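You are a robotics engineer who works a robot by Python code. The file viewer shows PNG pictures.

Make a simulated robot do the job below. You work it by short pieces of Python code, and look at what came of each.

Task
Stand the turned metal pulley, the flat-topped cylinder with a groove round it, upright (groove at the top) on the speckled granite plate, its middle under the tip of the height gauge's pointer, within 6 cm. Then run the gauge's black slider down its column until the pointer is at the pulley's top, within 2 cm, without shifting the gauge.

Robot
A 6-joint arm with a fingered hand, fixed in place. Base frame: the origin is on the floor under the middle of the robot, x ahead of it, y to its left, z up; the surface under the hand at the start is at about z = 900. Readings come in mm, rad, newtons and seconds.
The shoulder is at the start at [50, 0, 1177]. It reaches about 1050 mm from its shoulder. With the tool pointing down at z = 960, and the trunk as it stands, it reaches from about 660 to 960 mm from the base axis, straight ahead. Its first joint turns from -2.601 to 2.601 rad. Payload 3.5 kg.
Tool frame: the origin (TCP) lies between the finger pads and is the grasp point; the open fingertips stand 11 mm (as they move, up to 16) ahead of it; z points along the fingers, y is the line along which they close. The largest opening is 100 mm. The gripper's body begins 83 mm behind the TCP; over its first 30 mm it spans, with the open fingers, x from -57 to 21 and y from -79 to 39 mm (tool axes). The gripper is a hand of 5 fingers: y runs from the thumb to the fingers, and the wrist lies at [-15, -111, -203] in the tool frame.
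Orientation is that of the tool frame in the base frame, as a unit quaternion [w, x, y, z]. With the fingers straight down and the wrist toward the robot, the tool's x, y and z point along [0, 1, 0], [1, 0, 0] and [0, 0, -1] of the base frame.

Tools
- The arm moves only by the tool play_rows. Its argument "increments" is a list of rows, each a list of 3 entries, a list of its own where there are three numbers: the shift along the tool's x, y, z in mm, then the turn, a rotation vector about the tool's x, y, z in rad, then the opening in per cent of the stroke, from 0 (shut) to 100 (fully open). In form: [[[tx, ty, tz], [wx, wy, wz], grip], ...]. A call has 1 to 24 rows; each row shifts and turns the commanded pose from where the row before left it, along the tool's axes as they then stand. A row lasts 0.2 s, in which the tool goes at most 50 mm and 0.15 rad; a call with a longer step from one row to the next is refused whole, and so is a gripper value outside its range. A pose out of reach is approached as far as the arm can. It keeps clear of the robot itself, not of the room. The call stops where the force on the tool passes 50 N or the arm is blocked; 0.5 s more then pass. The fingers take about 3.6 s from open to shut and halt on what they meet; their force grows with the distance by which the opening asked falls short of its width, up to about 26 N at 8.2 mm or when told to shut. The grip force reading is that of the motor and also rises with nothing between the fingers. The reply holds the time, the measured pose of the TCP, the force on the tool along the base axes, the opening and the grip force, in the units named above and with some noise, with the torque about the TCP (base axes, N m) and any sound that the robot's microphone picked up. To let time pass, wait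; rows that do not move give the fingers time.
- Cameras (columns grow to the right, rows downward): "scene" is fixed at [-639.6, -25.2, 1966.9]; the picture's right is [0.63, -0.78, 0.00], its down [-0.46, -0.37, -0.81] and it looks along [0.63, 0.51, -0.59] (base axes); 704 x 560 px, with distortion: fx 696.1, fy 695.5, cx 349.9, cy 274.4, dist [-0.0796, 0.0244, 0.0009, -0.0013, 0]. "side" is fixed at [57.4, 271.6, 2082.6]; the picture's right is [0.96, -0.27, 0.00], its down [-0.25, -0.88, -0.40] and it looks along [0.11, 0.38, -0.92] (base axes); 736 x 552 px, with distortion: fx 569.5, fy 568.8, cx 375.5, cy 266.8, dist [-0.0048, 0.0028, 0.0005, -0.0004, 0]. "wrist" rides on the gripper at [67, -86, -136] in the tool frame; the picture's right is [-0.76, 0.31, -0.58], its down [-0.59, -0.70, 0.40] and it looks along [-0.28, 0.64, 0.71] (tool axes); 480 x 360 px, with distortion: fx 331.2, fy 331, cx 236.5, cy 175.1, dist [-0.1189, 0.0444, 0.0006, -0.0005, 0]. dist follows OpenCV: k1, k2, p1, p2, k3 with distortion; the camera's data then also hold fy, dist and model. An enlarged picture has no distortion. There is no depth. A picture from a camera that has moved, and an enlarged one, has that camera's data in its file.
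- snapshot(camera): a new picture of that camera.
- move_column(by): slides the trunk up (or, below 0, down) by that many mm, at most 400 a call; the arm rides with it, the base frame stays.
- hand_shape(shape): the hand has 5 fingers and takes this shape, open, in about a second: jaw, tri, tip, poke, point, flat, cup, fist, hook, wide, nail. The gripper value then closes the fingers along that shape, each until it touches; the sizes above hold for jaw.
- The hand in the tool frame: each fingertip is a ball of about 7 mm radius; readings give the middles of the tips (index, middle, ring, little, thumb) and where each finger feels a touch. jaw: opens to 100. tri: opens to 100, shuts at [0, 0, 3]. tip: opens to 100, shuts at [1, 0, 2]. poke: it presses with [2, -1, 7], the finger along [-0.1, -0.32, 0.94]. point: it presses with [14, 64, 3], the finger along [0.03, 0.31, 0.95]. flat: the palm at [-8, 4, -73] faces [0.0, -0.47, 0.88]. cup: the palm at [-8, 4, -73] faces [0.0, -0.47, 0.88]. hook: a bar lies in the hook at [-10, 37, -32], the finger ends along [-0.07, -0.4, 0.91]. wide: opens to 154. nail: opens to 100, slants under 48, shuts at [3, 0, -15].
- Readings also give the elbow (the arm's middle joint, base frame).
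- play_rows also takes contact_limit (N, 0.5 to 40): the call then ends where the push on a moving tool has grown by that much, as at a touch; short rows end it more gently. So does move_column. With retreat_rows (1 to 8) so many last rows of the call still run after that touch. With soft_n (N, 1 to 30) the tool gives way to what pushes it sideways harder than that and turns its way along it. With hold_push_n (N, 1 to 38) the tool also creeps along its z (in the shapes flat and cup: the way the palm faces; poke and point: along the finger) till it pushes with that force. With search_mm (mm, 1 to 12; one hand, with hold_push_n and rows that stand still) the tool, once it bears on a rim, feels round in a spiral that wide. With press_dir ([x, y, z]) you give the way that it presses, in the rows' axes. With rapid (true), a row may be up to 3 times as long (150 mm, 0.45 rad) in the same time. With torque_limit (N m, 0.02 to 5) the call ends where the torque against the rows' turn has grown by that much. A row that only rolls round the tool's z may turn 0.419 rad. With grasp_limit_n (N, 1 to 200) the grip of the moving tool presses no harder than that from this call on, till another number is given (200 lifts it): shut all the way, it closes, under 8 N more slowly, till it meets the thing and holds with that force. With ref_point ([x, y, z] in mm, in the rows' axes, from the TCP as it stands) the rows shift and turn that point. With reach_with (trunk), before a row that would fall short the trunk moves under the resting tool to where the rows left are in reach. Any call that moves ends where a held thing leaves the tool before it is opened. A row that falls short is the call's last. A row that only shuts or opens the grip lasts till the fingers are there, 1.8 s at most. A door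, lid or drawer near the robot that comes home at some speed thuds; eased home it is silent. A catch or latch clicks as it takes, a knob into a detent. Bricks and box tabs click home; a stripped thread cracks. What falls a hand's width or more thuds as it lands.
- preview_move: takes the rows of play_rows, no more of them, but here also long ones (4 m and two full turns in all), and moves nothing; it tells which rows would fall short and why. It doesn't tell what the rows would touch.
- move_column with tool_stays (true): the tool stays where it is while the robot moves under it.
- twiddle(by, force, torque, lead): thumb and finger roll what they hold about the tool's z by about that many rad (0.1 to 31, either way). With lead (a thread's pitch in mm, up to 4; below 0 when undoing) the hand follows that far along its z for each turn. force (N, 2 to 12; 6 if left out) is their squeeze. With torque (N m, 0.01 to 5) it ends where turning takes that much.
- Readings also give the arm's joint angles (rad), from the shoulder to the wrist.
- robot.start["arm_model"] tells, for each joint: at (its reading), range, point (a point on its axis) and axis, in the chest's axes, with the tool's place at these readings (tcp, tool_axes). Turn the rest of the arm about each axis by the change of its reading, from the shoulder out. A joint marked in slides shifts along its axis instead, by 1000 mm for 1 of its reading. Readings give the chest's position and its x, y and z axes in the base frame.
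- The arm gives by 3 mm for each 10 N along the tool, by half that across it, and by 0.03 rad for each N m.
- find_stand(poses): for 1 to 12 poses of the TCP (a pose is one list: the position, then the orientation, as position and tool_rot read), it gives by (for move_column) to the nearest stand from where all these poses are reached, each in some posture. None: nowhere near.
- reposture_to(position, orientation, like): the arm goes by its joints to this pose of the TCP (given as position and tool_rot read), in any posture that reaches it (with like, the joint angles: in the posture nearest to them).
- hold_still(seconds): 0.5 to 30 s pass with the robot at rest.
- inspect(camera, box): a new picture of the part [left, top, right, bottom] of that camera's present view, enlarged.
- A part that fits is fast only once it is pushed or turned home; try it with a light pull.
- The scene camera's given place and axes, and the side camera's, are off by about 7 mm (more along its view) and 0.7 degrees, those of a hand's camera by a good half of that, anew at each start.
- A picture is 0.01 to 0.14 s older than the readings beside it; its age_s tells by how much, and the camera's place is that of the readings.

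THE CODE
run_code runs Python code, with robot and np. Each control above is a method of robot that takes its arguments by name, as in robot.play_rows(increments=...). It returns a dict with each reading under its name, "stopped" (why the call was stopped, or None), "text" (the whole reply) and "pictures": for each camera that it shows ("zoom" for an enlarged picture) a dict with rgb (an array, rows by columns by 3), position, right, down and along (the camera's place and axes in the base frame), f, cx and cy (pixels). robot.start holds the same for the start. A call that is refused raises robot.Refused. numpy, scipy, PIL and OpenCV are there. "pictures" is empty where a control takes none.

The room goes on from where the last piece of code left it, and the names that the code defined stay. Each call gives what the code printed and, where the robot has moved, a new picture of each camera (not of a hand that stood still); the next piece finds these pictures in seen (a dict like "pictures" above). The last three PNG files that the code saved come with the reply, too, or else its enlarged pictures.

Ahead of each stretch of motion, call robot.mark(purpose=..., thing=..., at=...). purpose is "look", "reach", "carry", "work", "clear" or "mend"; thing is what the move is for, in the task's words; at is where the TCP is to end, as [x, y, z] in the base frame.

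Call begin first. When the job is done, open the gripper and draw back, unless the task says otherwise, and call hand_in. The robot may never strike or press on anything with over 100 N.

Request:
begin()

```text
The code runs in /workdir/runs/start0.
clock: 0.0
position: [633.1, 391.5, 1367.7]
tool_rot: [0.0, 0.707, 0.707, 0.0]
ft_force: [0.3, -1.5, 0.0]
torque: [0.0, 0.0, 0.0]
opening: 99.9
grasp_force: 0.1
shape: jaw
fingertips: [[7.0, 55.0, 0.5], [-11.1, 56.9, 3.8], [-27.6, 56.8, 0.0], [-43.5, 53.7, -20.4], [0.5, -57.9, 3.3]]
joint angles: [-0.672, 2.152, 0.0, 0.239, -0.384, -1.614, 0.548]
elbow: [458.0, 319.7, 1519.1]
trunk travel left (down, up): [-672.0, 38.0]
chest position: [1.0, 3.3, 1176.8]
chest axes: [[1.0, -0.0002, -0.0006], [0.0002, 1.0, -0.0016], [0.0006, 0.0016, 1.0]]
at 0 s; pictures: scene, wrist, side
```

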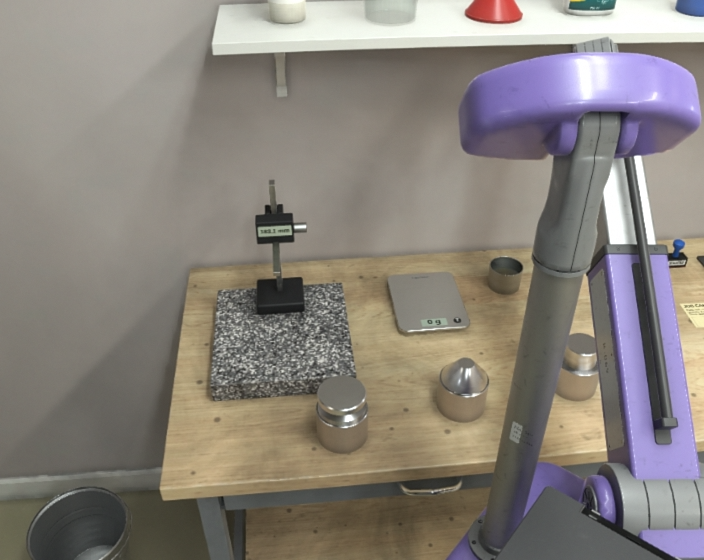

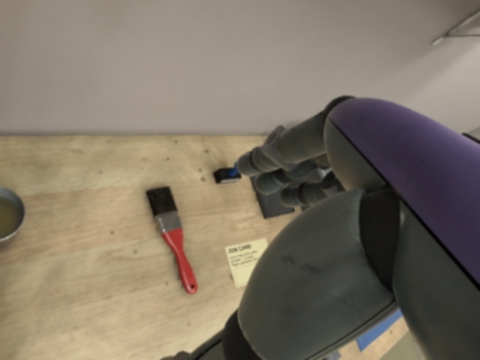

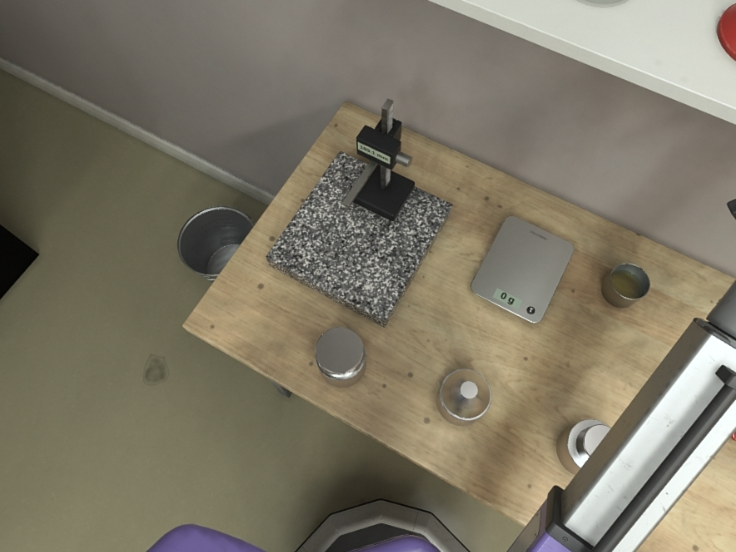

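```python
from PIL import Image
print(robot.start.keys())
print(robot.start['arm_model'])
for k,v in robot.start['pictures'].items():
    print(k,{a:b for a,b in v.items() if a!='rgb'})
Z={}
def insp(name,cam,box):
    r=robot.inspect(camera=cam,box=box)
    p=r['pictures']['zoom']; Z[name]=p
    Image.fromarray(p['rgb']).save(name+'.png')
    print(name,p['rgb'].shape,{a:b for a,b in p.items() if a!='rgb'})
    return p
insp('sc_g','scene',[200,170,370,330]);insp('si_g','side',[320,90,460,230]);insp('sc_p','scene',[290,350,400,460]);
```

```text
dict_keys(['stopped', 'text', 'clock', 'position', 'tool_rot', 'ft_force', 'torque', 'opening', 'grasp_force', 'shape', 'fingertips', 'joint angles', 'elbow', 'trunk travel left (down, up)', 'chest position', 'chest axes', 'pictures', 'arm_model'])
{'at': [-0.67108, 2.15182, 0.0, 0.23963, -0.38345, -1.61513, 0.54821], 'range': [[-2.56563, 2.56563], [0.66323, 2.40855], [0.0, 0.0], [0.0, 0.33161], [-2.86234, 2.86234], [-2.00713, 2.00713], [-3.00197, 3.00197]], 'point': [[49.4, -1.7, -129.7], [49.3, -1.9, 0.3], [284.9, 185.0, 198.4], [454.7, 319.7, 341.2], [454.7, 319.7, 341.2], [520.2, 371.6, 396.2], [559.3, 371.7, 344.3]], 'axis': [[0.0006, 0.0016, -1.0], [0.6218, -0.7831, -0.0009], [0.0, 0.0, 0.0], [0.6543, 0.5189, 0.5501], [0.6543, 0.5189, 0.5501], [0.4157, -0.8545, 0.3117], [0.6022, 0.0017, -0.7984]], 'slides': [False, False, False, True, False, False, False], 'tcp': [631.5, 387.0, 193.3], 'tool_axes': [[0.0005, 1.0, 0.0025], [1.0, -0.0005, 0.0004], [0.0004, 0.0025, -1.0]]}
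scene {'position': array([-639.6,  -25.2, 1966.9]), 'right': array([ 0.6311, -0.7757,  0.    ]), 'down': array([-0.4573, -0.372 , -0.8078]), 'along': array([ 0.6266,  0.5098, -0.5895]), 'f': 696.1, 'cx': 349.9, 'cy': 274.4, 'fy': 695.5, 'dist': array([-0.0796,  0.0244,  0.0009, -0.0013,  0.    ]), 'model': 'radial', 'age_s': 0.118}
wrist {'position': array([ 546.4,  458.8, 1502.5]), 'right': array([ 0.3081, -0.7573,  0.5759]), 'down': array([-0.7035, -0.5888, -0.398 ]), 'along': array([ 0.6405, -0.2826, -0.7142]), 'f': 331.2, 'cx': 236.5, 'cy': 175.1, 'fy': 331.0, 'dist': array([-0.1189,  0.0444,  0.0006, -0.0005,  0.    ]), 'model': 'radial', 'age_s': 0.024}
side {'position': array([  57.4,  271.6, 2082.6]), 'right': array([ 0.9626, -0.2709,  0.    ]), 'down': array([-0.2486, -0.8835, -0.3971]), 'along': array([ 0.1076,  0.3822, -0.9178]), 'f': 569.5, 'cx': 375.5, 'cy': 266.8, 'fy': 568.8, 'dist': array([-0.0048,  0.0028,  0.0005, -0.0004,  0.    ]), 'model': 'radial', 'age_s': 0.09}
sc_g (563, 704, 3) {'position': array([-639.6,  -25.2, 1966.9]), 'right': array([ 0.6311, -0.7757,  0.    ]), 'down': array([-0.4573, -0.372 , -0.8078]), 'along': array([ 0.6266,  0.5098, -0.5895]), 'f': 2436.1, 'cx': 580.1, 'cy': 367.7, 'age_s': 0.118}
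si_g (550, 736, 3) {'position': array([  57.4,  271.6, 2082.6]), 'right': array([ 0.9626, -0.2709,  0.    ]), 'down': array([-0.2486, -0.8835, -0.3971]), 'along': array([ 0.1076,  0.3822, -0.9178]), 'f': 2233.6, 'cx': 310.9, 'cy': 694.9, 'age_s': 0.09}
sc_p (563, 704, 3) {'position': array([-639.6,  -25.2, 1966.9]), 'right': array([ 0.6311, -0.7757,  0.    ]), 'down': array([-0.4573, -0.372 , -0.8078]), 'along': array([ 0.6266,  0.5098, -0.5895]), 'f': 3529.4, 'cx': 376.5, 'cy': -383.9, 'age_s': 0.118}
at 0 s; pictures: sc_g.png, si_g.png, sc_p.png
```

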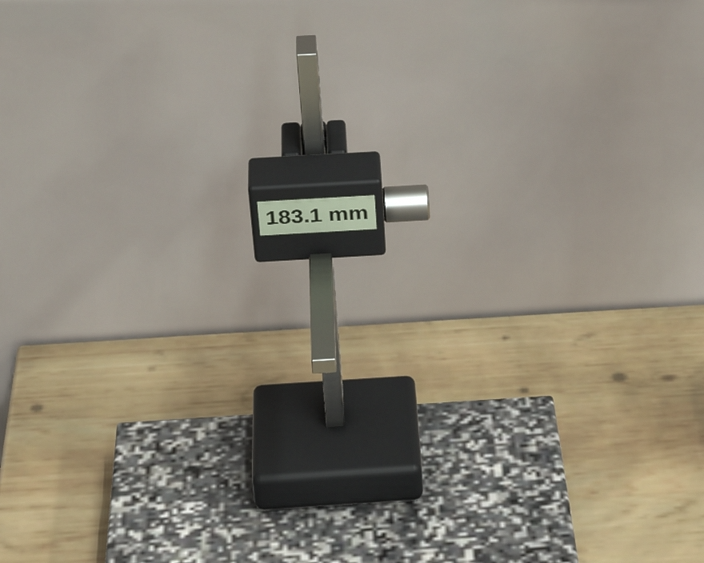

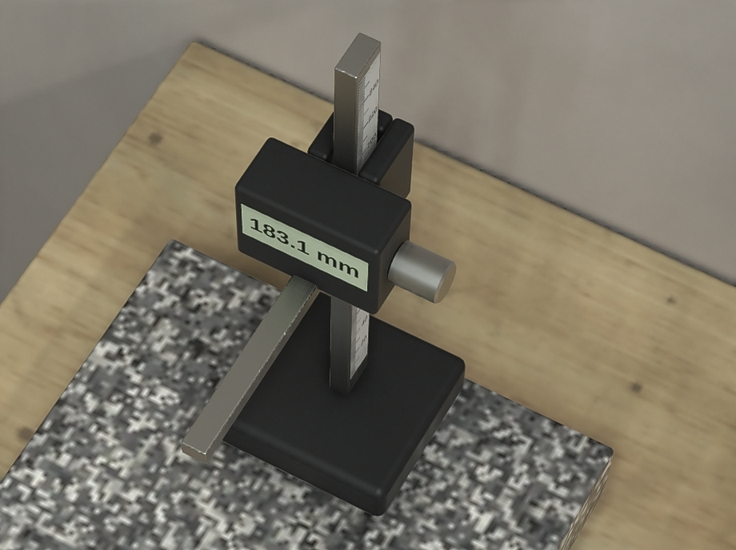

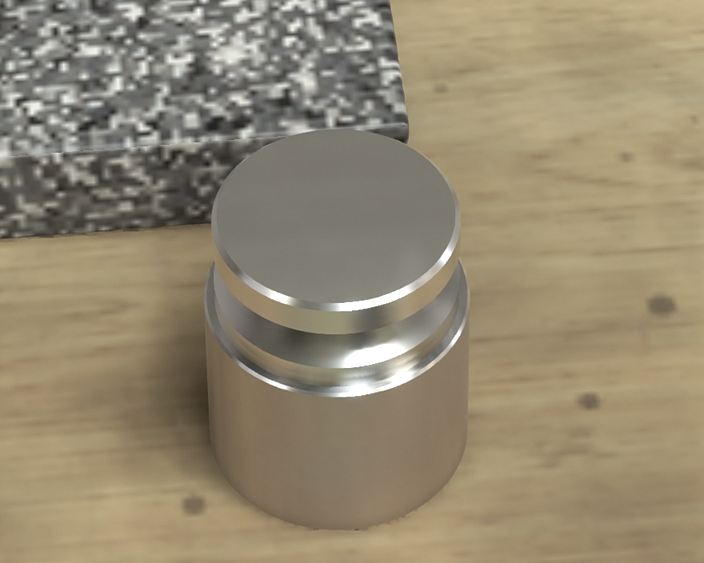

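```python
insp('si_p','side',[290,300,400,400]);insp('sc_o','scene',[420,310,620,440]);insp('wr_c','wrist',[205,225,285,295]);
```

```text
si_p (550, 736, 3) {'position': array([  57.4,  271.6, 2082.6]), 'right': array([ 0.9626, -0.2709,  0.    ]), 'down': array([-0.2486, -0.8835, -0.3971]), 'along': array([ 0.1076,  0.3822, -0.9178]), 'f': 3132.6, 'cx': 535.6, 'cy': -183.1, 'age_s': 0.09}
sc_o (563, 704, 3) {'position': array([-639.6,  -25.2, 1966.9]), 'right': array([ 0.6311, -0.7757,  0.    ]), 'down': array([-0.4573, -0.372 , -0.8078]), 'along': array([ 0.6266,  0.5098, -0.5895]), 'f': 2394.7, 'cx': -241.7, 'cy': -69.6, 'age_s': 0.118}
wr_c (358, 480, 3) {'position': array([ 546.4,  458.8, 1502.5]), 'right': array([ 0.3081, -0.7573,  0.5759]), 'down': array([-0.7035, -0.5888, -0.398 ]), 'along': array([ 0.6405, -0.2826, -0.7142]), 'f': 1649.4, 'cx': 196.7, 'cy': -249.5, 'age_s': 0.024}
at 0 s; pictures: si_p.png, sc_o.png, wr_c.png
```

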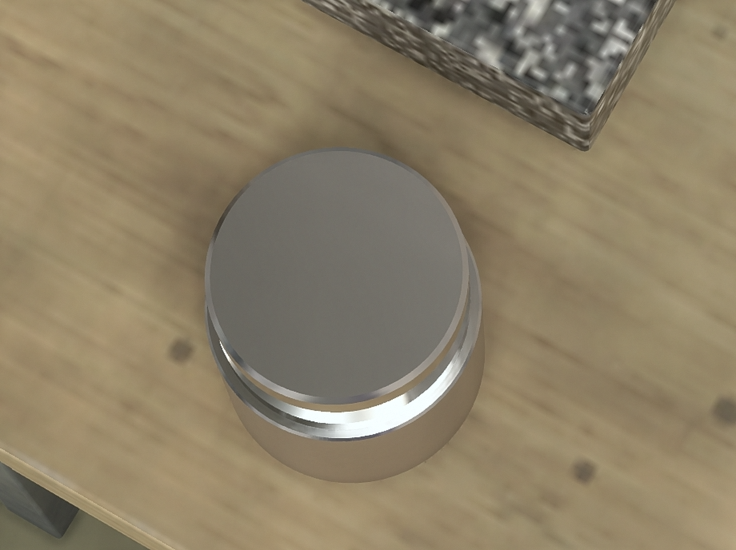

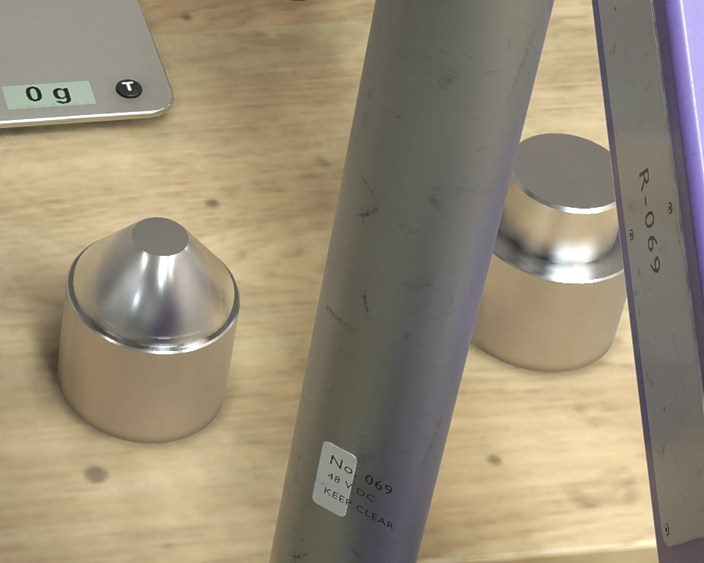

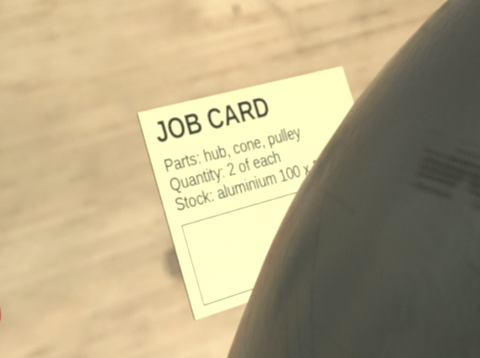

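```python
import cv2
def ray(p,u,v):
    fy=p.get('fy',p['f'])
    if 'dist' in p:
        K=np.array([[p['f'],0,p['cx']],[0,fy,p['cy']],[0,0,1]])
        x,y=cv2.undistortPoints(np.array([[[u,v]]],float),K,np.array(p['dist']))[0,0]
    else: x,y=(u-p['cx'])/p['f'],(v-p['cy'])/fy
    d=np.array(p['along'])+x*np.array(p['right'])+y*np.array(p['down'])
    return np.array(p['position'],float),d/np.linalg.norm(d)
def tri(*rs):
    A=np.zeros((3,3));b=np.zeros(3)
    for o,d in rs:
        M=np.eye(3)-np.outer(d,d);A+=M;b+=M@o
    X=np.linalg.solve(A,b)
    return X,[round(float(np.linalg.norm(np.cross(X-o,d))),1) for o,d in rs]
def onz(r,z):
    o,d=r;return o+d*(z-o[2])/d[2]
def proj(p,X):
    X=np.atleast_2d(X)-p['position']
    c=np.stack([X@p['right'],X@p['down'],X@p['along']],1)
    fy=p.get('fy',p['f'])
    K=np.array([[p['f'],0,p['cx']],[0,fy,p['cy']],[0,0,1]])
    return cv2.projectPoints(c.astype(float),np.zeros(3),np.zeros(3),K,np.array(p.get('dist',np.zeros(5)),float))[0][:,0]
np.set_printoptions(precision=1,suppress=True)
S=robot.start['pictures']
pairs={'col top FL':('sc_g',(297,54),'si_g',(335,67)),
'col top FR':('sc_g',(316,53),'si_g',(356,76)),
'col top BR':('sc_g',(316,36),'si_g',(381,41)),
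'ptr tip topL':('sc_g',(312,361),'si_g',(181,443)),
'ptr tip topR':('sc_g',(335,359),'si_g',(207,455)),
'slider top BL':('sc_g',(249,158),'si_g',(270,137)),
'slider top BR':('sc_g',(379,152),'si_g',(411,201)),
'slider top FL':('sc_g',(250,189),'si_g',(235,187)),
'slider top FR':('sc_g',(381,183),'si_g',(379,254)),
'disp TL':('sc_g',(258,202),'si_g',(241,204)),
'disp TR':('sc_g',(375,195),'si_g',(368,263)),
'disp BR':('sc_g',(376,229),'si_g',(368,291)),
'disp BL':('sc_g',(260,236),'si_g',(242,231)),
'plate BL':('sc_g',(117,423),'si_g',(170,240)),
'plate BR':('sc_g',(553,396),'si_g',(613,450)),
'table BL':('sc_g',(19,346),'si_g',(192,41)),
'knot':('sc_g',(37,408),'si_g',(155,139)),
'knot2':('sc_g',(524,390),'si_g',(637,387)),
'knot3':('sc_p',(194,505),'si_p',(180,350)),
'knot4':('sc_p',(589,401),'si_p',(584,470)),
'knot5':('sc_p',(661,305),'si_p',(725,410)),
'plate FR top':('sc_p',(408,125),'si_p',(589,120)),
'pulley top':('sc_p',(336,217),'si_p',(337,274)),
}
for k,(a,pa,b,pb) in pairs.items():
    print(k,*tri(ray(Z[a],*pa),ray(Z[b],*pb)))
```

```text
col top FL [ 247.9  912.  1262.7] [1.8, 1.8]
col top FR [ 255.7  904.1 1262.9] [1.6, 1.6]
col top BR [ 272.7  920.9 1261.6] [1.4, 1.4]
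ptr tip topL [ 142.4  807.9 1144.5] [1.5, 1.5]
ptr tip topR [ 152.7  798.9 1144. ] [2.0, 2.0]
slider top BL [ 221.7  933.1 1194.8] [2.0, 2.0]
slider top BR [ 277.1  877.8 1194.7] [1.2, 1.2]
slider top FL [ 198.1  909.3 1193.8] [1.4, 1.4]
slider top FR [ 254.2  854.7 1192.4] [1.5, 1.5]
disp TL [ 199.6  904.9 1185.6] [1.4, 1.4]
disp TR [ 249.1  855.3 1186.1] [1.4, 1.4]
disp BR [ 249.9  856.5 1160.8] [1.8, 1.8]
disp BL [ 200.   906.6 1160.6] [1.2, 1.2]
plate BL [ 188.5 1055.4  952.6] [1.6, 1.6]
plate BR [399.3 843.4 954.1] [0.7, 0.7]
table BL [ 247.1 1237.3  902.9] [1.1, 1.1]
knot [ 204.3 1167.1  903.3] [1.1, 1.1]
knot2 [442.6 906.8 904.4] [1.1, 1.1]
knot3 [  4.3 587.3 900.9] [0.8, 0.8]
knot4 [140.5 501.1 901.2] [0.7, 0.7]
knot5 [198.3 507.9 902.8] [0.5, 0.5]
plate FR top [174.8 618.7 952.1] [1.8, 1.8]
pulley top [  68.1  568.2 1017.2] [1.4, 1.4]
at 0 s; pictures: none, as the robot has not moved
```

```python
def circ(c,r,z,n=90):
    t=np.linspace(0,2*np.pi,n);return np.stack([c[0]+r*np.cos(t),c[1]+r*np.sin(t),np.full(n,z)],1)
def overlay(p,curves,name,scale=1):
    im=p['rgb'].copy()
    if scale!=1: im=cv2.resize(im,None,fx=scale,fy=scale,interpolation=cv2.INTER_CUBIC)
    for c in curves:
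        q=(proj(p,c)+0.5)*scale-0.5
        cv2.polylines(im,[np.round(q*16).astype(np.int32)],False,(255,0,0),1,cv2.LINE_AA,4)
    Image.fromarray(im).save(name)
for nm,pts in [('si_p',[(205,275),(469,272),(337,148),(337,403)]),('sc_p',[(211,220),(461,215),(337,127),(337,311)])]:
    P=[onz(ray(Z[nm],*q),1016) for q in pts];print(P,np.linalg.norm(P[0]-P[1]),np.linalg.norm(P[2]-P[3]))
c=(68.1,568.2)
for nm in ['si_p','sc_p']:
    overlay(Z[nm],[circ(c,47,1016),circ(c,50,901.5),circ(c,50,982)],nm+'_o.png')
# gauge base
for k,(a,pa,b,pb) in {'base top BR':('sc_g',(415,377),'si_g',(466,361)),'base top FR':('sc_g',(421,468),'si_g',(383,496)),'base bot FR':('sc_g',(422,499),'si_g',(381,517)),'knob end':('sc_g',(429,202),'si_g',(446,282)),'clamp top BR':('sc_g',(346,120),'si_g',(414,124)),'col bot FR':('sc_g',(343,426),'si_g',(347,396))}.items():
    print(k,*tri(ray(Z[a],*pa),ray(Z[b],*pb)))
for q in [(211,51),(704,37),(218,5)]:
    print(ray(S['scene'],*q))
print(tri(ray(S['scene'],494,18),ray(S['side'],745,33)))
```

```text
[array([  24.2,  579.4, 1016. ]), array([ 113.2,  555.5, 1016. ]), array([  80. ,  611.7, 1016. ]), array([  57.5,  523.3, 1016. ])] 92.10684778691235 91.21558722051283
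[array([  38.3,  605.3, 1016. ]), array([  98.7,  535.1, 1016. ]), array([ 105.2,  600.2, 1016. ]), array([  33. ,  540.4, 1016. ])] 92.64146491075404 93.75554234235769
base top BR [328.9 907.7 981. ] [0.3, 0.3]
base top FR [257.9 837.3 980.4] [0.9, 0.9]
base bot FR [257.8 837.8 954.4] [0.8, 0.8]
knob end [ 286.9  847.  1166.2] [1.1, 1.1]
clamp top BR [ 291.4  919.6 1195.5] [0.8, 0.8]
col bot FR [255.7 903.8 983.5] [1.6, 1.6]
(array([-639.6,  -25.2, 1966.9]), array([ 0.6,  0.7, -0.3]))
(array([-639.6,  -25.2, 1966.9]), array([ 0.9,  0.2, -0.3]))
(array([-639.6,  -25.2, 1966.9]), array([ 0.6,  0.7, -0.2]))
(array([ 615.1,  640.5, 1581.1]), [9.7, 9.7])
at 0 s; pictures: si_p_o.png, sc_p_o.png
```

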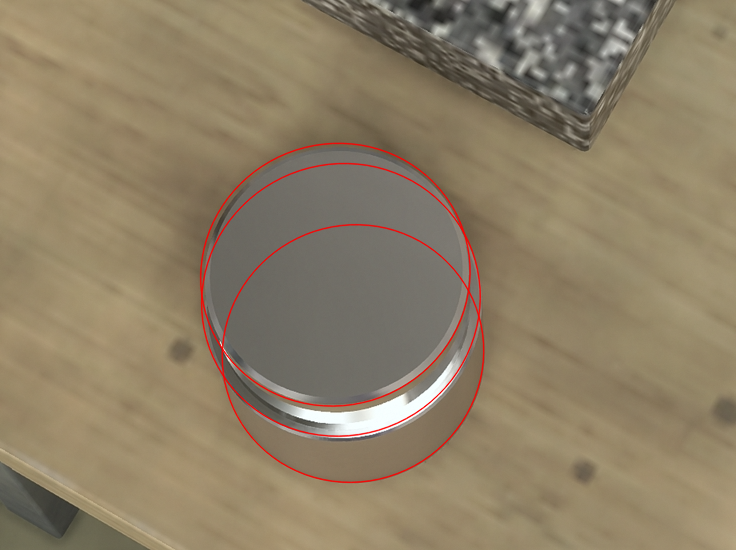

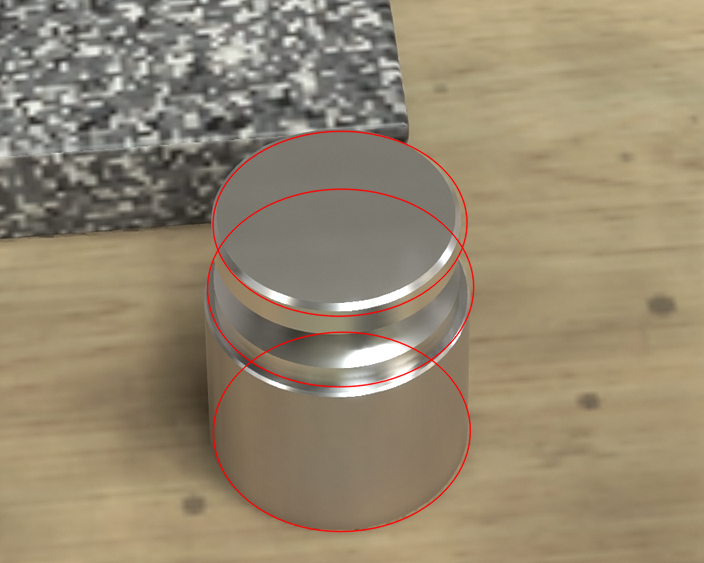

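```python
from scipy.spatial.transform import Rotation as Rot, Slerp
from scipy.interpolate import CubicSpline, PchipInterpolator
def q2R(q): return Rot.from_quat([q[1],q[2],q[3],q[0]]).as_matrix()
def R2q(R):
    q=Rot.from_matrix(R).as_quat();return [float(q[3]),float(q[0]),float(q[1]),float(q[2])]
def ori(az,p,roll=0):
    a,p=np.radians([az,p]);h=np.array([np.cos(a),np.sin(a),0]);up=np.array([0,0,1.])
    z=h*np.cos(p)-up*np.sin(p);x=h*np.sin(p)+up*np.cos(p)
    return np.stack([x,np.cross(z,x),z],1)@Rot.from_rotvec([0,0,np.radians(roll)]).as_matrix()
def rows_from(P0,R0,poses,grips):
    rows=[];P,R=np.array(P0,float),R0
    if np.isscalar(grips): grips=[grips]*len(poses)
    for (p,r),g in zip(poses,grips):
        rows.append([(R.T@(p-P)).tolist(),Rot.from_matrix(R.T@r).as_rotvec().tolist(),float(g)]);P,R=p,r
    return rows
def path(keys,n,ease=0.2):
    # keys: x,y,z,az,pitch,roll ; smooth spline, trapezoid speed
    K=np.array(keys,float);w=np.array([1,1,1,4,4,4])
    s=np.r_[0,np.cumsum(np.linalg.norm(np.diff(K,axis=0)*w,axis=1))]
    f=PchipInterpolator(s,K);ss=np.linspace(0,s[-1],600);D=f(ss)
    L=np.r_[0,np.cumsum(np.linalg.norm(np.diff(D,axis=0)*w,axis=1))]
    t=(np.arange(n)+.5)/n;v=np.minimum(1,np.minimum(t,1-t)/ease+0.15);c=np.cumsum(v)/v.sum()
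    Q=f(np.interp(c*L[-1],L,ss))
    return [(q[:3],ori(*q[3:])) for q in Q]
WR=np.array([-15,-111,-203.]);SH=np.array([50,0,1177.])
def show(poses):
    for p,r in poses:
        w=p+r@WR;d=w-SH;ax=r@np.array([0,.6,.8])
        print(p,'wrist',w,'ext %.0f bend %.2f'%(np.linalg.norm(d),np.arccos(ax@d/np.linalg.norm(d))))
def lim(rows): return max(np.linalg.norm(r[0]) for r in rows),max(np.linalg.norm(r[1]) for r in rows)
PUL=np.array([68.1,568.2]);AZ=50;PT=20
hd=np.array([np.cos(np.radians(AZ)),np.sin(np.radians(AZ))])
cone=tri(ray(Z['sc_o'],160,236),ray(S['side'],469,390));hub=tri(ray(Z['sc_o'],566,172),ray(S['side'],600,442));print(cone,hub)
cmdP=np.array(robot.start['position'],float);cmdR=ori(90,90)
pre=np.r_[PUL-hd*105,1000]
keys=[[*cmdP,90,90,0],[400,500,1270,75,62,0],[150,500,1150,58,34,0],[25,480,1060,51,22,0],[*pre,AZ,PT,0]]
poses=path(keys,22);show(poses);rows=rows_from(cmdP,cmdR,poses,100);print(lim(rows))
# clearance of hand box to the three parts
g=np.array(np.meshgrid(np.linspace(-58,24,5),np.linspace(-93,91,9),np.linspace(-127,0,6))).reshape(3,-1).T
def dcyl(X,c,r,zt):
    dr=np.maximum(np.linalg.norm(X[:,:2]-c[:2],axis=1)-r,0);dz=np.maximum(X[:,2]-zt,0);return np.hypot(dr,dz).min()
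print([[int(dcyl(p+g@r.T,c,50,1020)) for c in (PUL,cone[0],hub[0])] for p,r in poses])
print(robot.preview_move(increments=rows)['text'])
TIP=np.array([147.5,803.4])
print(robot.find_stand(poses=[[*(PUL+hd*4),963,*R2q(ori(AZ,PT))],[*TIP,1013,*R2q(ori(AZ,PT))]])['text'])
```

```text
(array([ 280.9,  427.3, 1021.5]), [1.1, 1.1]) (array([ 477.3,  273.1, 1021.4]), [1.7, 1.7])
[ 624.7  397.5 1364.4] wrist [ 513.5  379.9 1567.1] ext 715 bend 1.61
[ 608.9  408.7 1358.3] wrist [ 497.3  386.1 1560.2] ext 704 bend 1.61
[ 585.8  424.8 1349.1] wrist [ 473.1  395.  1549.5] ext 688 bend 1.60
[ 554.9  444.9 1336.5] wrist [ 440.1  406.  1534.2] ext 667 bend 1.59
[ 521.5  464.3 1322.7] wrist [ 403.7  416.  1516.4] ext 643 bend 1.57
[ 487.1  480.8 1308.1] wrist [ 365.2  423.5 1496.8] ext 617 bend 1.54
[ 451.5  492.9 1292.7] wrist [ 324.7  427.2 1475.4] ext 589 bend 1.52
[ 415.   499.4 1276.7] wrist [ 282.3  426.1 1452.1] ext 558 bend 1.50
[ 378.1  500.  1260.3] wrist [ 238.8  420.2 1427.5] ext 524 bend 1.48
[ 341.3  500.  1244.1] wrist [ 194.6  414.9 1402.2] ext 494 bend 1.46
[ 304.4  500.  1227.7] wrist [ 149.8  411.1 1375.9] ext 467 bend 1.46
[ 267.7  500.  1211. ] wrist [ 105.   408.6 1348.6] ext 447 bend 1.47
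[ 231.   500.  1193.5] wrist [  60.2  407.5 1320. ] ext 432 bend 1.49
[ 194.6  500.  1174.9] wrist [  15.9  407.6 1290.1] ext 424 bend 1.53
[ 158.5  500.  1155. ] wrist [ -27.6  408.6 1258.7] ext 424 bend 1.58
[ 122.5  497.9 1134.3] wrist [ -70.4  408.4 1226.7] ext 429 bend 1.64
[  86.7  491.2 1113.6] wrist [-112.4  404.5 1194.7] ext 436 bend 1.71
[  52.7  483.8 1089.6] wrist [-151.8  400.3 1160.1] ext 449 bend 1.79
[  25.   480.  1059.9] wrist [-183.3  399.2 1122.1] ext 466 bend 1.84
[  10.7  482.5 1031.7] wrist [-199.2  403.  1089.7] ext 482 bend 1.85
[   3.7  485.8 1011.2] wrist [-207.   406.8 1067.3] ext 494 bend 1.85
[   0.6  487.8 1000. ] wrist [-210.3  409.1 1055.3] ext 500 bend 1.84
(np.float64(42.33360913827201), np.float64(0.08682156005570607))
[[556, 399, 345], [538, 385, 337], [512, 363, 326], [479, 332, 314], [441, 303, 302], [398, 276, 288], [355, 252, 272], [313, 231, 253], [274, 210, 235], [236, 190, 223], [199, 171, 217], [166, 151, 219], [136, 130, 228], [110, 109, 243], [87, 88, 264], [65, 81, 288], [51, 96, 314], [53, 121, 341], [57, 141, 362], [53, 148, 373], [48, 152, 379], [46, 155, 383]]
would fall short: row 11, 12, 13, 14, 15, 16, 17, 18, 19, 20, 21, 22 (row 11: joint 3 at its end (1 is at the shoulder); short by 26.0 mm and 0.052 rad; no clear posture reaches the last pose from here; with reach_with the robot looks for a place from which the rows are in reach)
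fingertips at the last pose, as now bent (base frame): [[43.0, 453.0, 1007.0], [43.0, 450.0, 990.0], [37.0, 443.0, 975.0], [18.0, 426.0, 968.0], [-43.0, 526.0, 1001.0]]
by: None
at 0 s; pictures: scene, wrist, side
```

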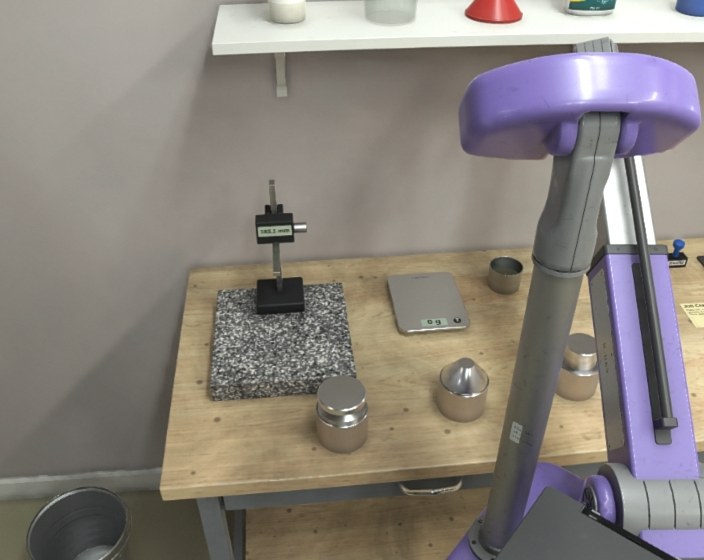

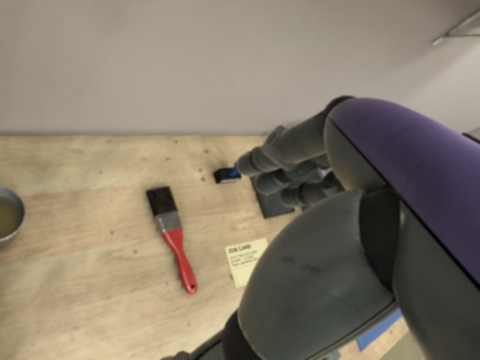

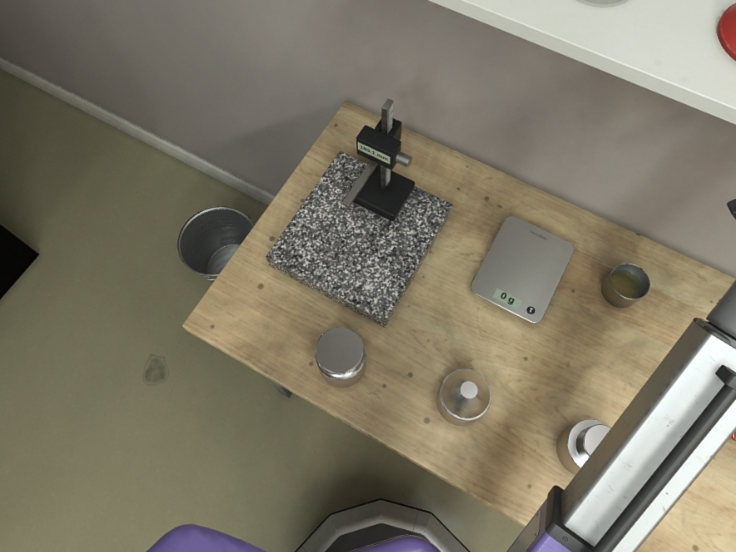

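```python
import time
t0=time.time()
for nm,P in [('grasp',[*PUL,963]),('place',[*TIP,1013])]:
  for pt in (10,20,35,50):
    print(nm,pt,[(az,robot.find_stand(poses=[[*P,*R2q(ori(az,pt))]])['text']) for az in (40,50,60,70,80)])
print(time.time()-t0)
```

```text
grasp 10 [(40, 'by: None'), (50, 'by: None'), (60, 'by: None'), (70, 'by: None'), (80, 'by: None')]
grasp 20 [(40, 'by: None'), (50, 'by: None'), (60, 'by: None'), (70, 'by: None'), (80, 'by: None')]
grasp 35 [(40, 'by: None'), (50, 'by: None'), (60, 'by: None'), (70, 'by: None'), (80, 'by: None')]
grasp 50 [(40, 'by: None'), (50, 'by: None'), (60, 'by: None'), (70, 'by: None'), (80, 'by: None')]
place 10 [(40, 'by: -100.0'), (50, 'by: -100.0'), (60, 'by: -100.0'), (70, 'by: -100.0'), (80, 'by: 0.0')]
place 20 [(40, 'by: -100.0'), (50, 'by: -100.0'), (60, 'by: -100.0'), (70, 'by: -100.0'), (80, 'by: 0.0')]
place 35 [(40, 'by: None'), (50, 'by: 0.0'), (60, 'by: 0.0'), (70, 'by: 0.0'), (80, 'by: 0.0')]
place 50 [(40, 'by: None'), (50, 'by: 0.0'), (60, 'by: 0.0'), (70, 'by: 0.0'), (80, 'by: 0.0')]
5.836648941040039
at 0 s; pictures: scene, wrist, side
```

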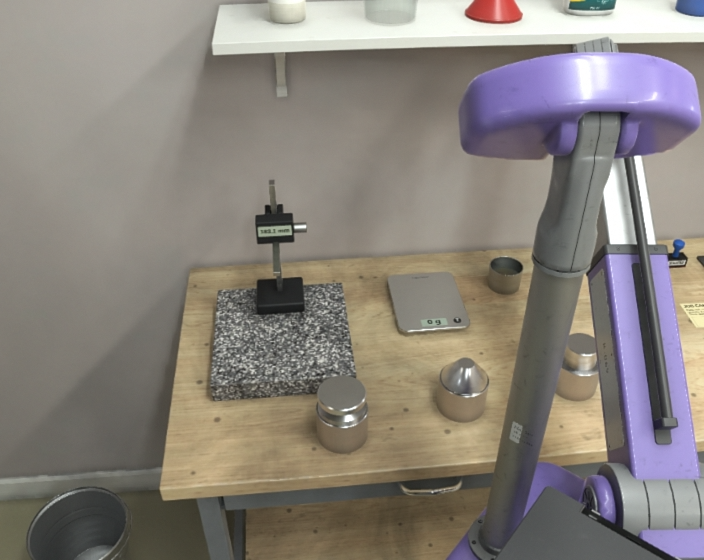

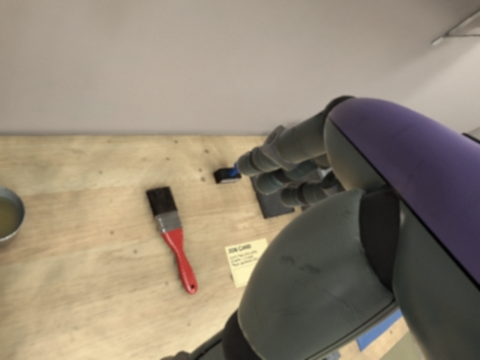

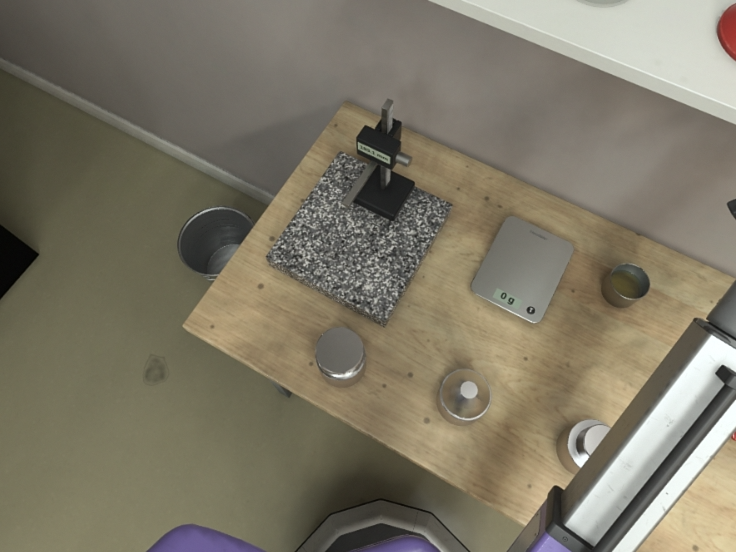

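```python
AM=robot.start['arm_model'];CH=np.array(robot.start['chest position'])
def fk(q,ch=None):
    ch=CH if ch is None else ch
    T=np.eye(4)
    for i in range(7):
        a=np.array(AM['axis'][i]);d=q[i]-AM['at'][i];M=np.eye(4)
        if not a.any(): continue
        a=a/np.linalg.norm(a)
        if AM['slides'][i]: M[:3,3]=a*d*1000
        else:
            R=Rot.from_rotvec(a*d).as_matrix();p=np.array(AM['point'][i]);M[:3,:3]=R;M[:3,3]=p-R@p
        T=T@M
    return ch+T[:3,:3]@AM['tcp']+T[:3,3],T[:3,:3]@np.array(AM['tool_axes']).T
from scipy.optimize import least_squares
def ik(P,R,q0,ch=None):
    def f(q):
        p,r=fk(q,ch);return np.r_[(p-P)/300,Rot.from_matrix(r@R.T).as_rotvec(),q[2]]
    return least_squares(f,q0).x
def iks(poses,q0,ch=None):
    out=[];q=np.array(q0)
    for p,r in poses: q=ik(p,r,q,ch);out.append(q)
    return np.array(out)
for az,pt in [(50,20),(60,20),(50,40)]:
    keys=[[*cmdP,90,90,0],[400,620,1270,75,62,0],[150,620,1150,az,pt+10,0],[*PUL,1080,az,pt,0],[*PUL,963,az,pt,0]]
    poses=path(keys,22);rows=rows_from(cmdP,cmdR,poses,100)
    with np.printoptions(precision=2): print(iks(poses,AM['at'])[::3])
    print(robot.preview_move(increments=rows)['text'])
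```

```text
[[-0.69  2.14 -0.    0.24 -0.39 -1.61  0.58]
 [-0.84  2.11  0.    0.23 -0.42 -1.59  0.81]
 [-1.04  2.05  0.    0.21 -0.49 -1.52  1.2 ]
 [-1.27  1.97 -0.    0.13 -0.66 -1.45  1.69]
 [-1.54  1.84 -0.    0.09 -0.96 -1.53  2.29]
 [-1.8   1.64  0.    0.08 -1.2  -1.65  2.79]
 [-1.95  1.41  0.    0.05 -1.27 -1.7   3.13]
 [-1.95  1.28 -0.    0.07 -1.25 -1.66  3.26]]
would fall short: row 16, 17, 18, 19, 20, 21, 22 (row 16: the arm would meet the robot's body; short by 31.0 mm and 0.052 rad; no clear posture reaches the last pose from here; with reach_with the robot looks for a place from which the rows are in reach)
fingertips at the last pose, as now bent (base frame): [[111.0, 533.0, 970.0], [111.0, 531.0, 953.0], [105.0, 523.0, 938.0], [86.0, 507.0, 931.0], [25.0, 607.0, 964.0]]
[[-0.69  2.14  0.    0.24 -0.39 -1.61  0.58]
 [-0.84  2.11 -0.    0.23 -0.43 -1.6   0.82]
 [-1.04  2.05  0.    0.21 -0.5  -1.53  1.2 ]
 [-1.26  1.97 -0.    0.13 -0.65 -1.44  1.66]
 [-1.52  1.85 -0.    0.07 -0.92 -1.43  2.21]
 [-1.79  1.65 -0.    0.04 -1.18 -1.48  2.72]
 [-1.94  1.4   0.    0.01 -1.3  -1.52  3.09]
 [-1.94  1.25  0.    0.03 -1.31 -1.49  3.23]]
would fall short: row 16, 17, 18, 19, 20, 21, 22 (row 16: the arm would meet the robot's body; short by 24.0 mm and 0.052 rad; no clear posture reaches the last pose from here; with reach_with the robot looks for a place from which the rows are in reach)
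fingertips at the last pose, as now bent (base frame): [[116.0, 541.0, 970.0], [117.0, 539.0, 953.0], [112.0, 530.0, 938.0], [96.0, 511.0, 931.0], [19.0, 598.0, 963.0]]
[[-0.69  2.15  0.    0.24 -0.38 -1.61  0.58]
 [-0.82  2.11  0.    0.23 -0.38 -1.56  0.81]
 [-1.02  2.05 -0.    0.2  -0.46 -1.48  1.19]
 [-1.26  1.98  0.    0.14 -0.65 -1.48  1.64]
 [-1.51  1.88 -0.    0.12 -0.85 -1.68  2.11]
 [-1.75  1.74  0.    0.11 -0.96 -1.79  2.51]
 [-1.9   1.53 -0.    0.06 -1.01 -1.75  2.83]
 [-1.9   1.4   0.    0.07 -1.   -1.68  2.94]]
would fall short: row 16, 17, 18, 19, 20, 21, 22 (row 16: the arm would meet the robot's body; short by 6.0 mm and 0.0 rad; no clear posture reaches the last pose from here; with reach_with the robot looks for a place from which the rows are in reach)
fingertips at the last pose, as now bent (base frame): [[112.0, 535.0, 969.0], [108.0, 527.0, 953.0], [99.0, 517.0, 943.0], [80.0, 499.0, 945.0], [24.0, 606.0, 962.0]]
at 0 s; pictures: scene, wrist, side
```

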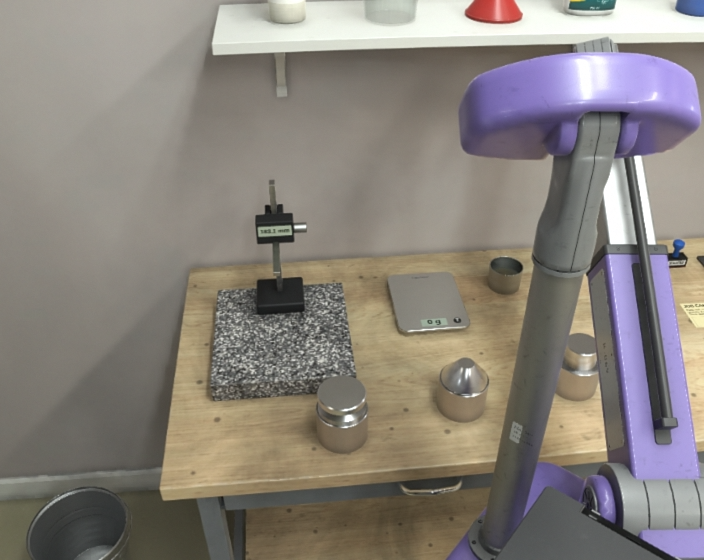

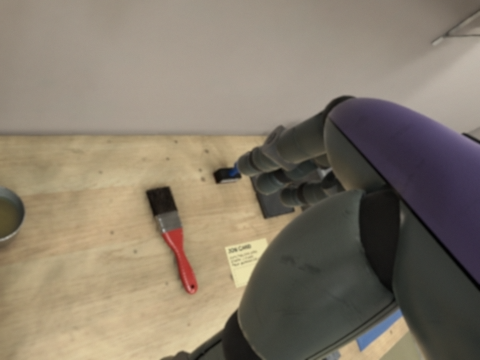

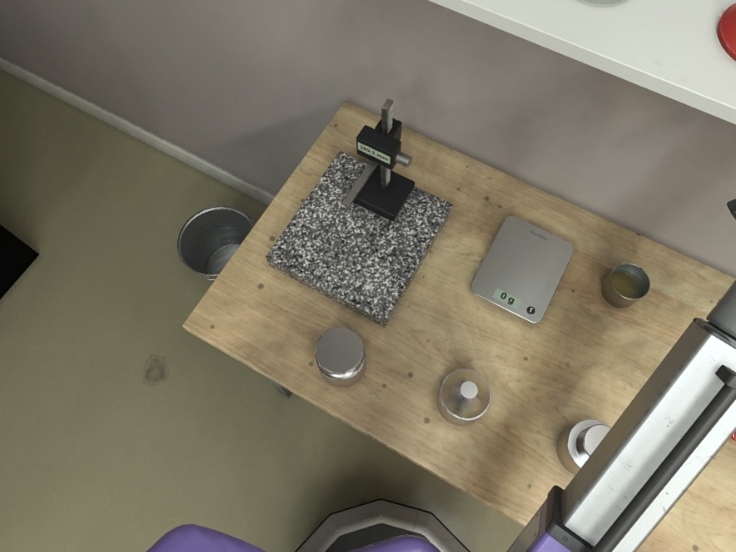

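```python
AZ=185;PT=55
Rg=ori(AZ,PT);hd=np.array([np.cos(np.radians(AZ)),np.sin(np.radians(AZ))])
G=np.r_[PUL+hd*4,997];pre=G+np.r_[-hd*45,75]
keys=[[*cmdP,90,90,0],[400,520,1270,128,78,0],[190,572,1150,172,61,0],[*pre,AZ,PT,0]]
poses=path(keys,20);show(poses);rows=rows_from(cmdP,cmdR,poses,100);print(lim(rows))
with np.printoptions(precision=2): print(iks(poses,AM['at'])[::3])
more=[(G,Rg),(G+[0,20,75],Rg),(np.r_[TIP,1062],ori(105,PT)),(np.r_[TIP,1045],ori(105,PT))]
show(more)
with np.printoptions(precision=2): print(iks(poses+more,AM['at'])[-4:])
print(robot.preview_move(increments=rows_from(cmdP,cmdR,poses+more,100))['text'])
# groove profile from scene zoom: front-most rim points on a radius
for v,r in [(302,44),(311,46),(334,46),(368,46),(381,46),(390,48),(397,50),(529,50)]:
    o,d=ray(Z['sc_p'],338,v);c=np.array([68.8,570.2]);t=(np.linalg.norm(c-o[:2])-r)/np.linalg.norm(d[:2]);print(v,r,o+t*d)
```

```text
[ 624.3  397.6 1364.6] wrist [ 513.7  379.  1567.5] ext 715 bend 1.61
[ 607.5  409.  1358.6] wrist [ 497.9  383.4 1561.3] ext 704 bend 1.60
[ 582.8  425.4 1349.4] wrist [ 475.6  389.1 1551.7] ext 688 bend 1.58
[ 551.   445.6 1337. ] wrist [ 448.3  395.2 1538.7] ext 668 bend 1.56
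[ 519.2  464.5 1324. ] wrist [ 423.1  400.  1524.9] ext 648 bend 1.53
[ 487.4  482.  1310.4] wrist [ 399.9  403.4 1510.2] ext 629 bend 1.50
[ 455.5  497.7 1296.2] wrist [ 378.8  405.6 1494.6] ext 611 bend 1.47
[ 423.7  511.3 1281.4] wrist [ 360.   406.7 1478.2] ext 593 bend 1.44
[ 391.8  522.8 1266. ] wrist [ 343.5  406.9 1460.9] ext 576 bend 1.41
[ 360.8  533.4 1250.8] wrist [ 330.7  407.8 1443.3] ext 562 bend 1.39
[ 330.7  543.6 1235.7] wrist [ 321.1  410.5 1425.3] ext 551 bend 1.36
[ 301.2  552.9 1220.1] wrist [ 313.8  415.3 1406.3] ext 543 bend 1.35
[ 271.8  560.9 1203.7] wrist [ 307.5  422.3 1386. ] ext 537 bend 1.34
[ 242.2  567.1 1185.9] wrist [ 300.9  430.8 1364. ] ext 532 bend 1.34
[ 212.4  571.  1166.1] wrist [ 292.8  440.1 1339.8] ext 528 bend 1.34
[ 182.2  572.  1143.9] wrist [ 281.9  448.7 1313.1] ext 523 bend 1.34
[ 153.   572.  1117.9] wrist [ 269.3  457.4 1282.5] ext 518 bend 1.34
[ 131.2  571.9 1095.8] wrist [ 258.6  464.6 1257. ] ext 516 bend 1.33
[ 116.6  571.8 1080.2] wrist [ 251.   469.7 1239.1] ext 515 bend 1.32
[ 108.9  571.8 1072. ] wrist [ 246.9  472.4 1229.7] ext 514 bend 1.32
(np.float64(39.68043201269669), np.float64(0.12284572315421372))
[[-0.68  2.15 -0.    0.23 -0.38 -1.61  0.54]
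 [-0.78  2.14 -0.    0.19 -0.29 -1.55  0.5 ]
 [-0.89  2.12 -0.    0.13 -0.13 -1.47  0.42]
 [-0.97  2.06 -0.    0.08  0.1  -1.38  0.27]
 [-1.02  1.97 -0.    0.06  0.39 -1.34  0.05]
 [-1.09  1.83 -0.    0.04  0.64 -1.34 -0.17]
 [-1.17  1.69  0.    0.03  0.77 -1.32 -0.32]]
[ 64.1 567.9 997. ] wrist [ 202.   468.5 1154.7] ext 493 bend 1.16
[  64.1  587.9 1072. ] wrist [ 202.   488.5 1229.7] ext 514 bend 1.25
[ 147.5  803.4 1062. ] wrist [  73.6  650.3 1219.7] ext 652 bend 0.96
[ 147.5  803.4 1045. ] wrist [  73.6  650.3 1202.7] ext 651 bend 0.94
[[-1.26  1.52 -0.    0.01  0.8  -1.15 -0.39]
 [-1.27  1.67 -0.    0.03  0.76 -1.25 -0.27]
 [-1.54  1.63 -0.    0.17 -0.57 -0.96  1.65]
 [-1.54  1.61  0.    0.17 -0.58 -0.94  1.67]]
every row is in reach
fingertips at the last pose, as now bent (base frame): [[199.0, 821.0, 1050.0], [204.0, 810.0, 1037.0], [208.0, 795.0, 1030.0], [210.0, 770.0, 1039.0], [90.0, 789.0, 1044.0]]
302 44 [  35.2  541.7 1017.9]
311 46 [  33.7  540.5 1015.4]
334 46 [  33.6  540.5 1003.4]
368 46 [ 33.6 540.6 985.3]
381 46 [ 33.5 540.7 978.3]
390 48 [ 32.  539.4 975.7]
397 50 [ 30.4 538.1 974.2]
529 50 [ 30.1 538.5 900.5]
at 0 s; pictures: scene, wrist, side
```

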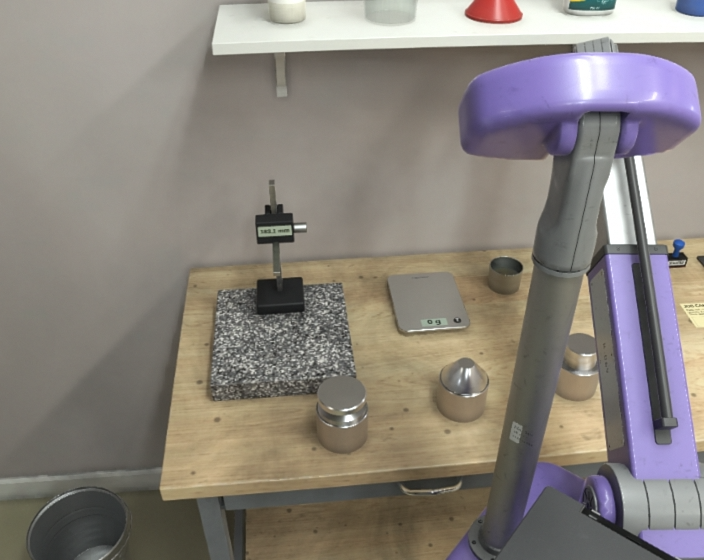

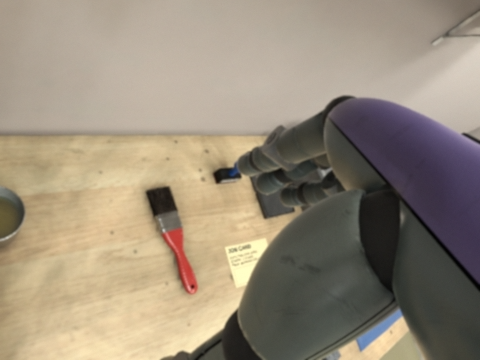

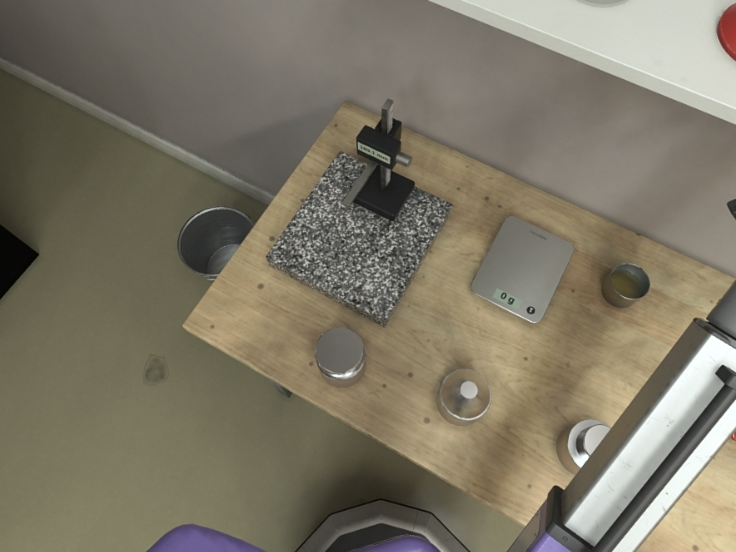

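```python
robot.mark(purpose='reach',thing='turned metal pulley',at=G.tolist())
r=robot.hand_shape(shape='wide');print(r['text'])
def play(poses,grips,**kw):
    global cmdP,cmdR,last
    rows=rows_from(cmdP,cmdR,poses,grips)
    last=robot.play_rows(increments=rows,**kw);print(last['text'])
    if last['stopped']: cmdP,cmdR=np.array(last['position'],float),q2R(last['tool_rot'])
    else: cmdP,cmdR=poses[-1]
    print('err',np.array(last['position'])-poses[-1][0],Rot.from_matrix(q2R(last['tool_rot'])@poses[-1][1].T).as_rotvec()*1000)
    return last
play(poses,100);
```

```text
clock: 0.9
position: [632.9, 391.9, 1367.4]
tool_rot: [0.0, 0.707, 0.707, -0.001]
ft_force: [-0.8, -0.1, 0.1]
torque: [-0.01, 0.03, 0.0]
opening: 153.2
grasp_force: 0.1
shape: wide
fingertips: [[5.5, 81.6, -20.4], [-11.0, 82.0, -14.1], [-28.0, 80.8, -15.5], [-46.4, 72.5, -38.0], [-1.1, -83.1, -12.5]]
joint angles: [-0.672, 2.152, 0.0, 0.239, -0.384, -1.616, 0.548]
elbow: [458.3, 323.8, 1517.2]
trunk travel left (down, up): [-672.0, 38.0]
chest position: [1.0, 3.3, 1176.8]
chest axes: [[1.0, 0.0, -0.0006], [0.0, 1.0, -0.0016], [0.0006, 0.0016, 1.0]]
clock: 6.0
position: [107.4, 570.1, 1075.2]
tool_rot: [-0.302, -0.041, 0.952, -0.013]
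ft_force: [-0.6, 1.0, -0.2]
torque: [-0.05, 0.0, -0.01]
opening: 153.4
grasp_force: 0.0
shape: wide
fingertips: [[5.6, 82.3, -20.1], [-11.0, 84.4, -16.4], [-28.7, 85.7, -19.5], [-47.6, 76.1, -42.8], [-0.2, -84.6, -14.5]]
joint angles: [-1.175, 1.681, 0.0, 0.03, 0.787, -1.319, -0.33]
elbow: [208.9, 372.8, 1221.7]
joints allow a turn about the tool's z of: [1.92, -0.698]
trunk travel left (down, up): [-672.0, 38.0]
chest position: [-0.3, 1.7, 1176.6]
chest axes: [[1.0, 0.0, 0.0002], [0.0, 1.0, -0.0018], [-0.0002, 0.0018, 1.0]]
err [-1.5 -1.7  3.2] [-0.3  3.5 -1.2]
at 6 s; pictures: scene, wrist, side
```

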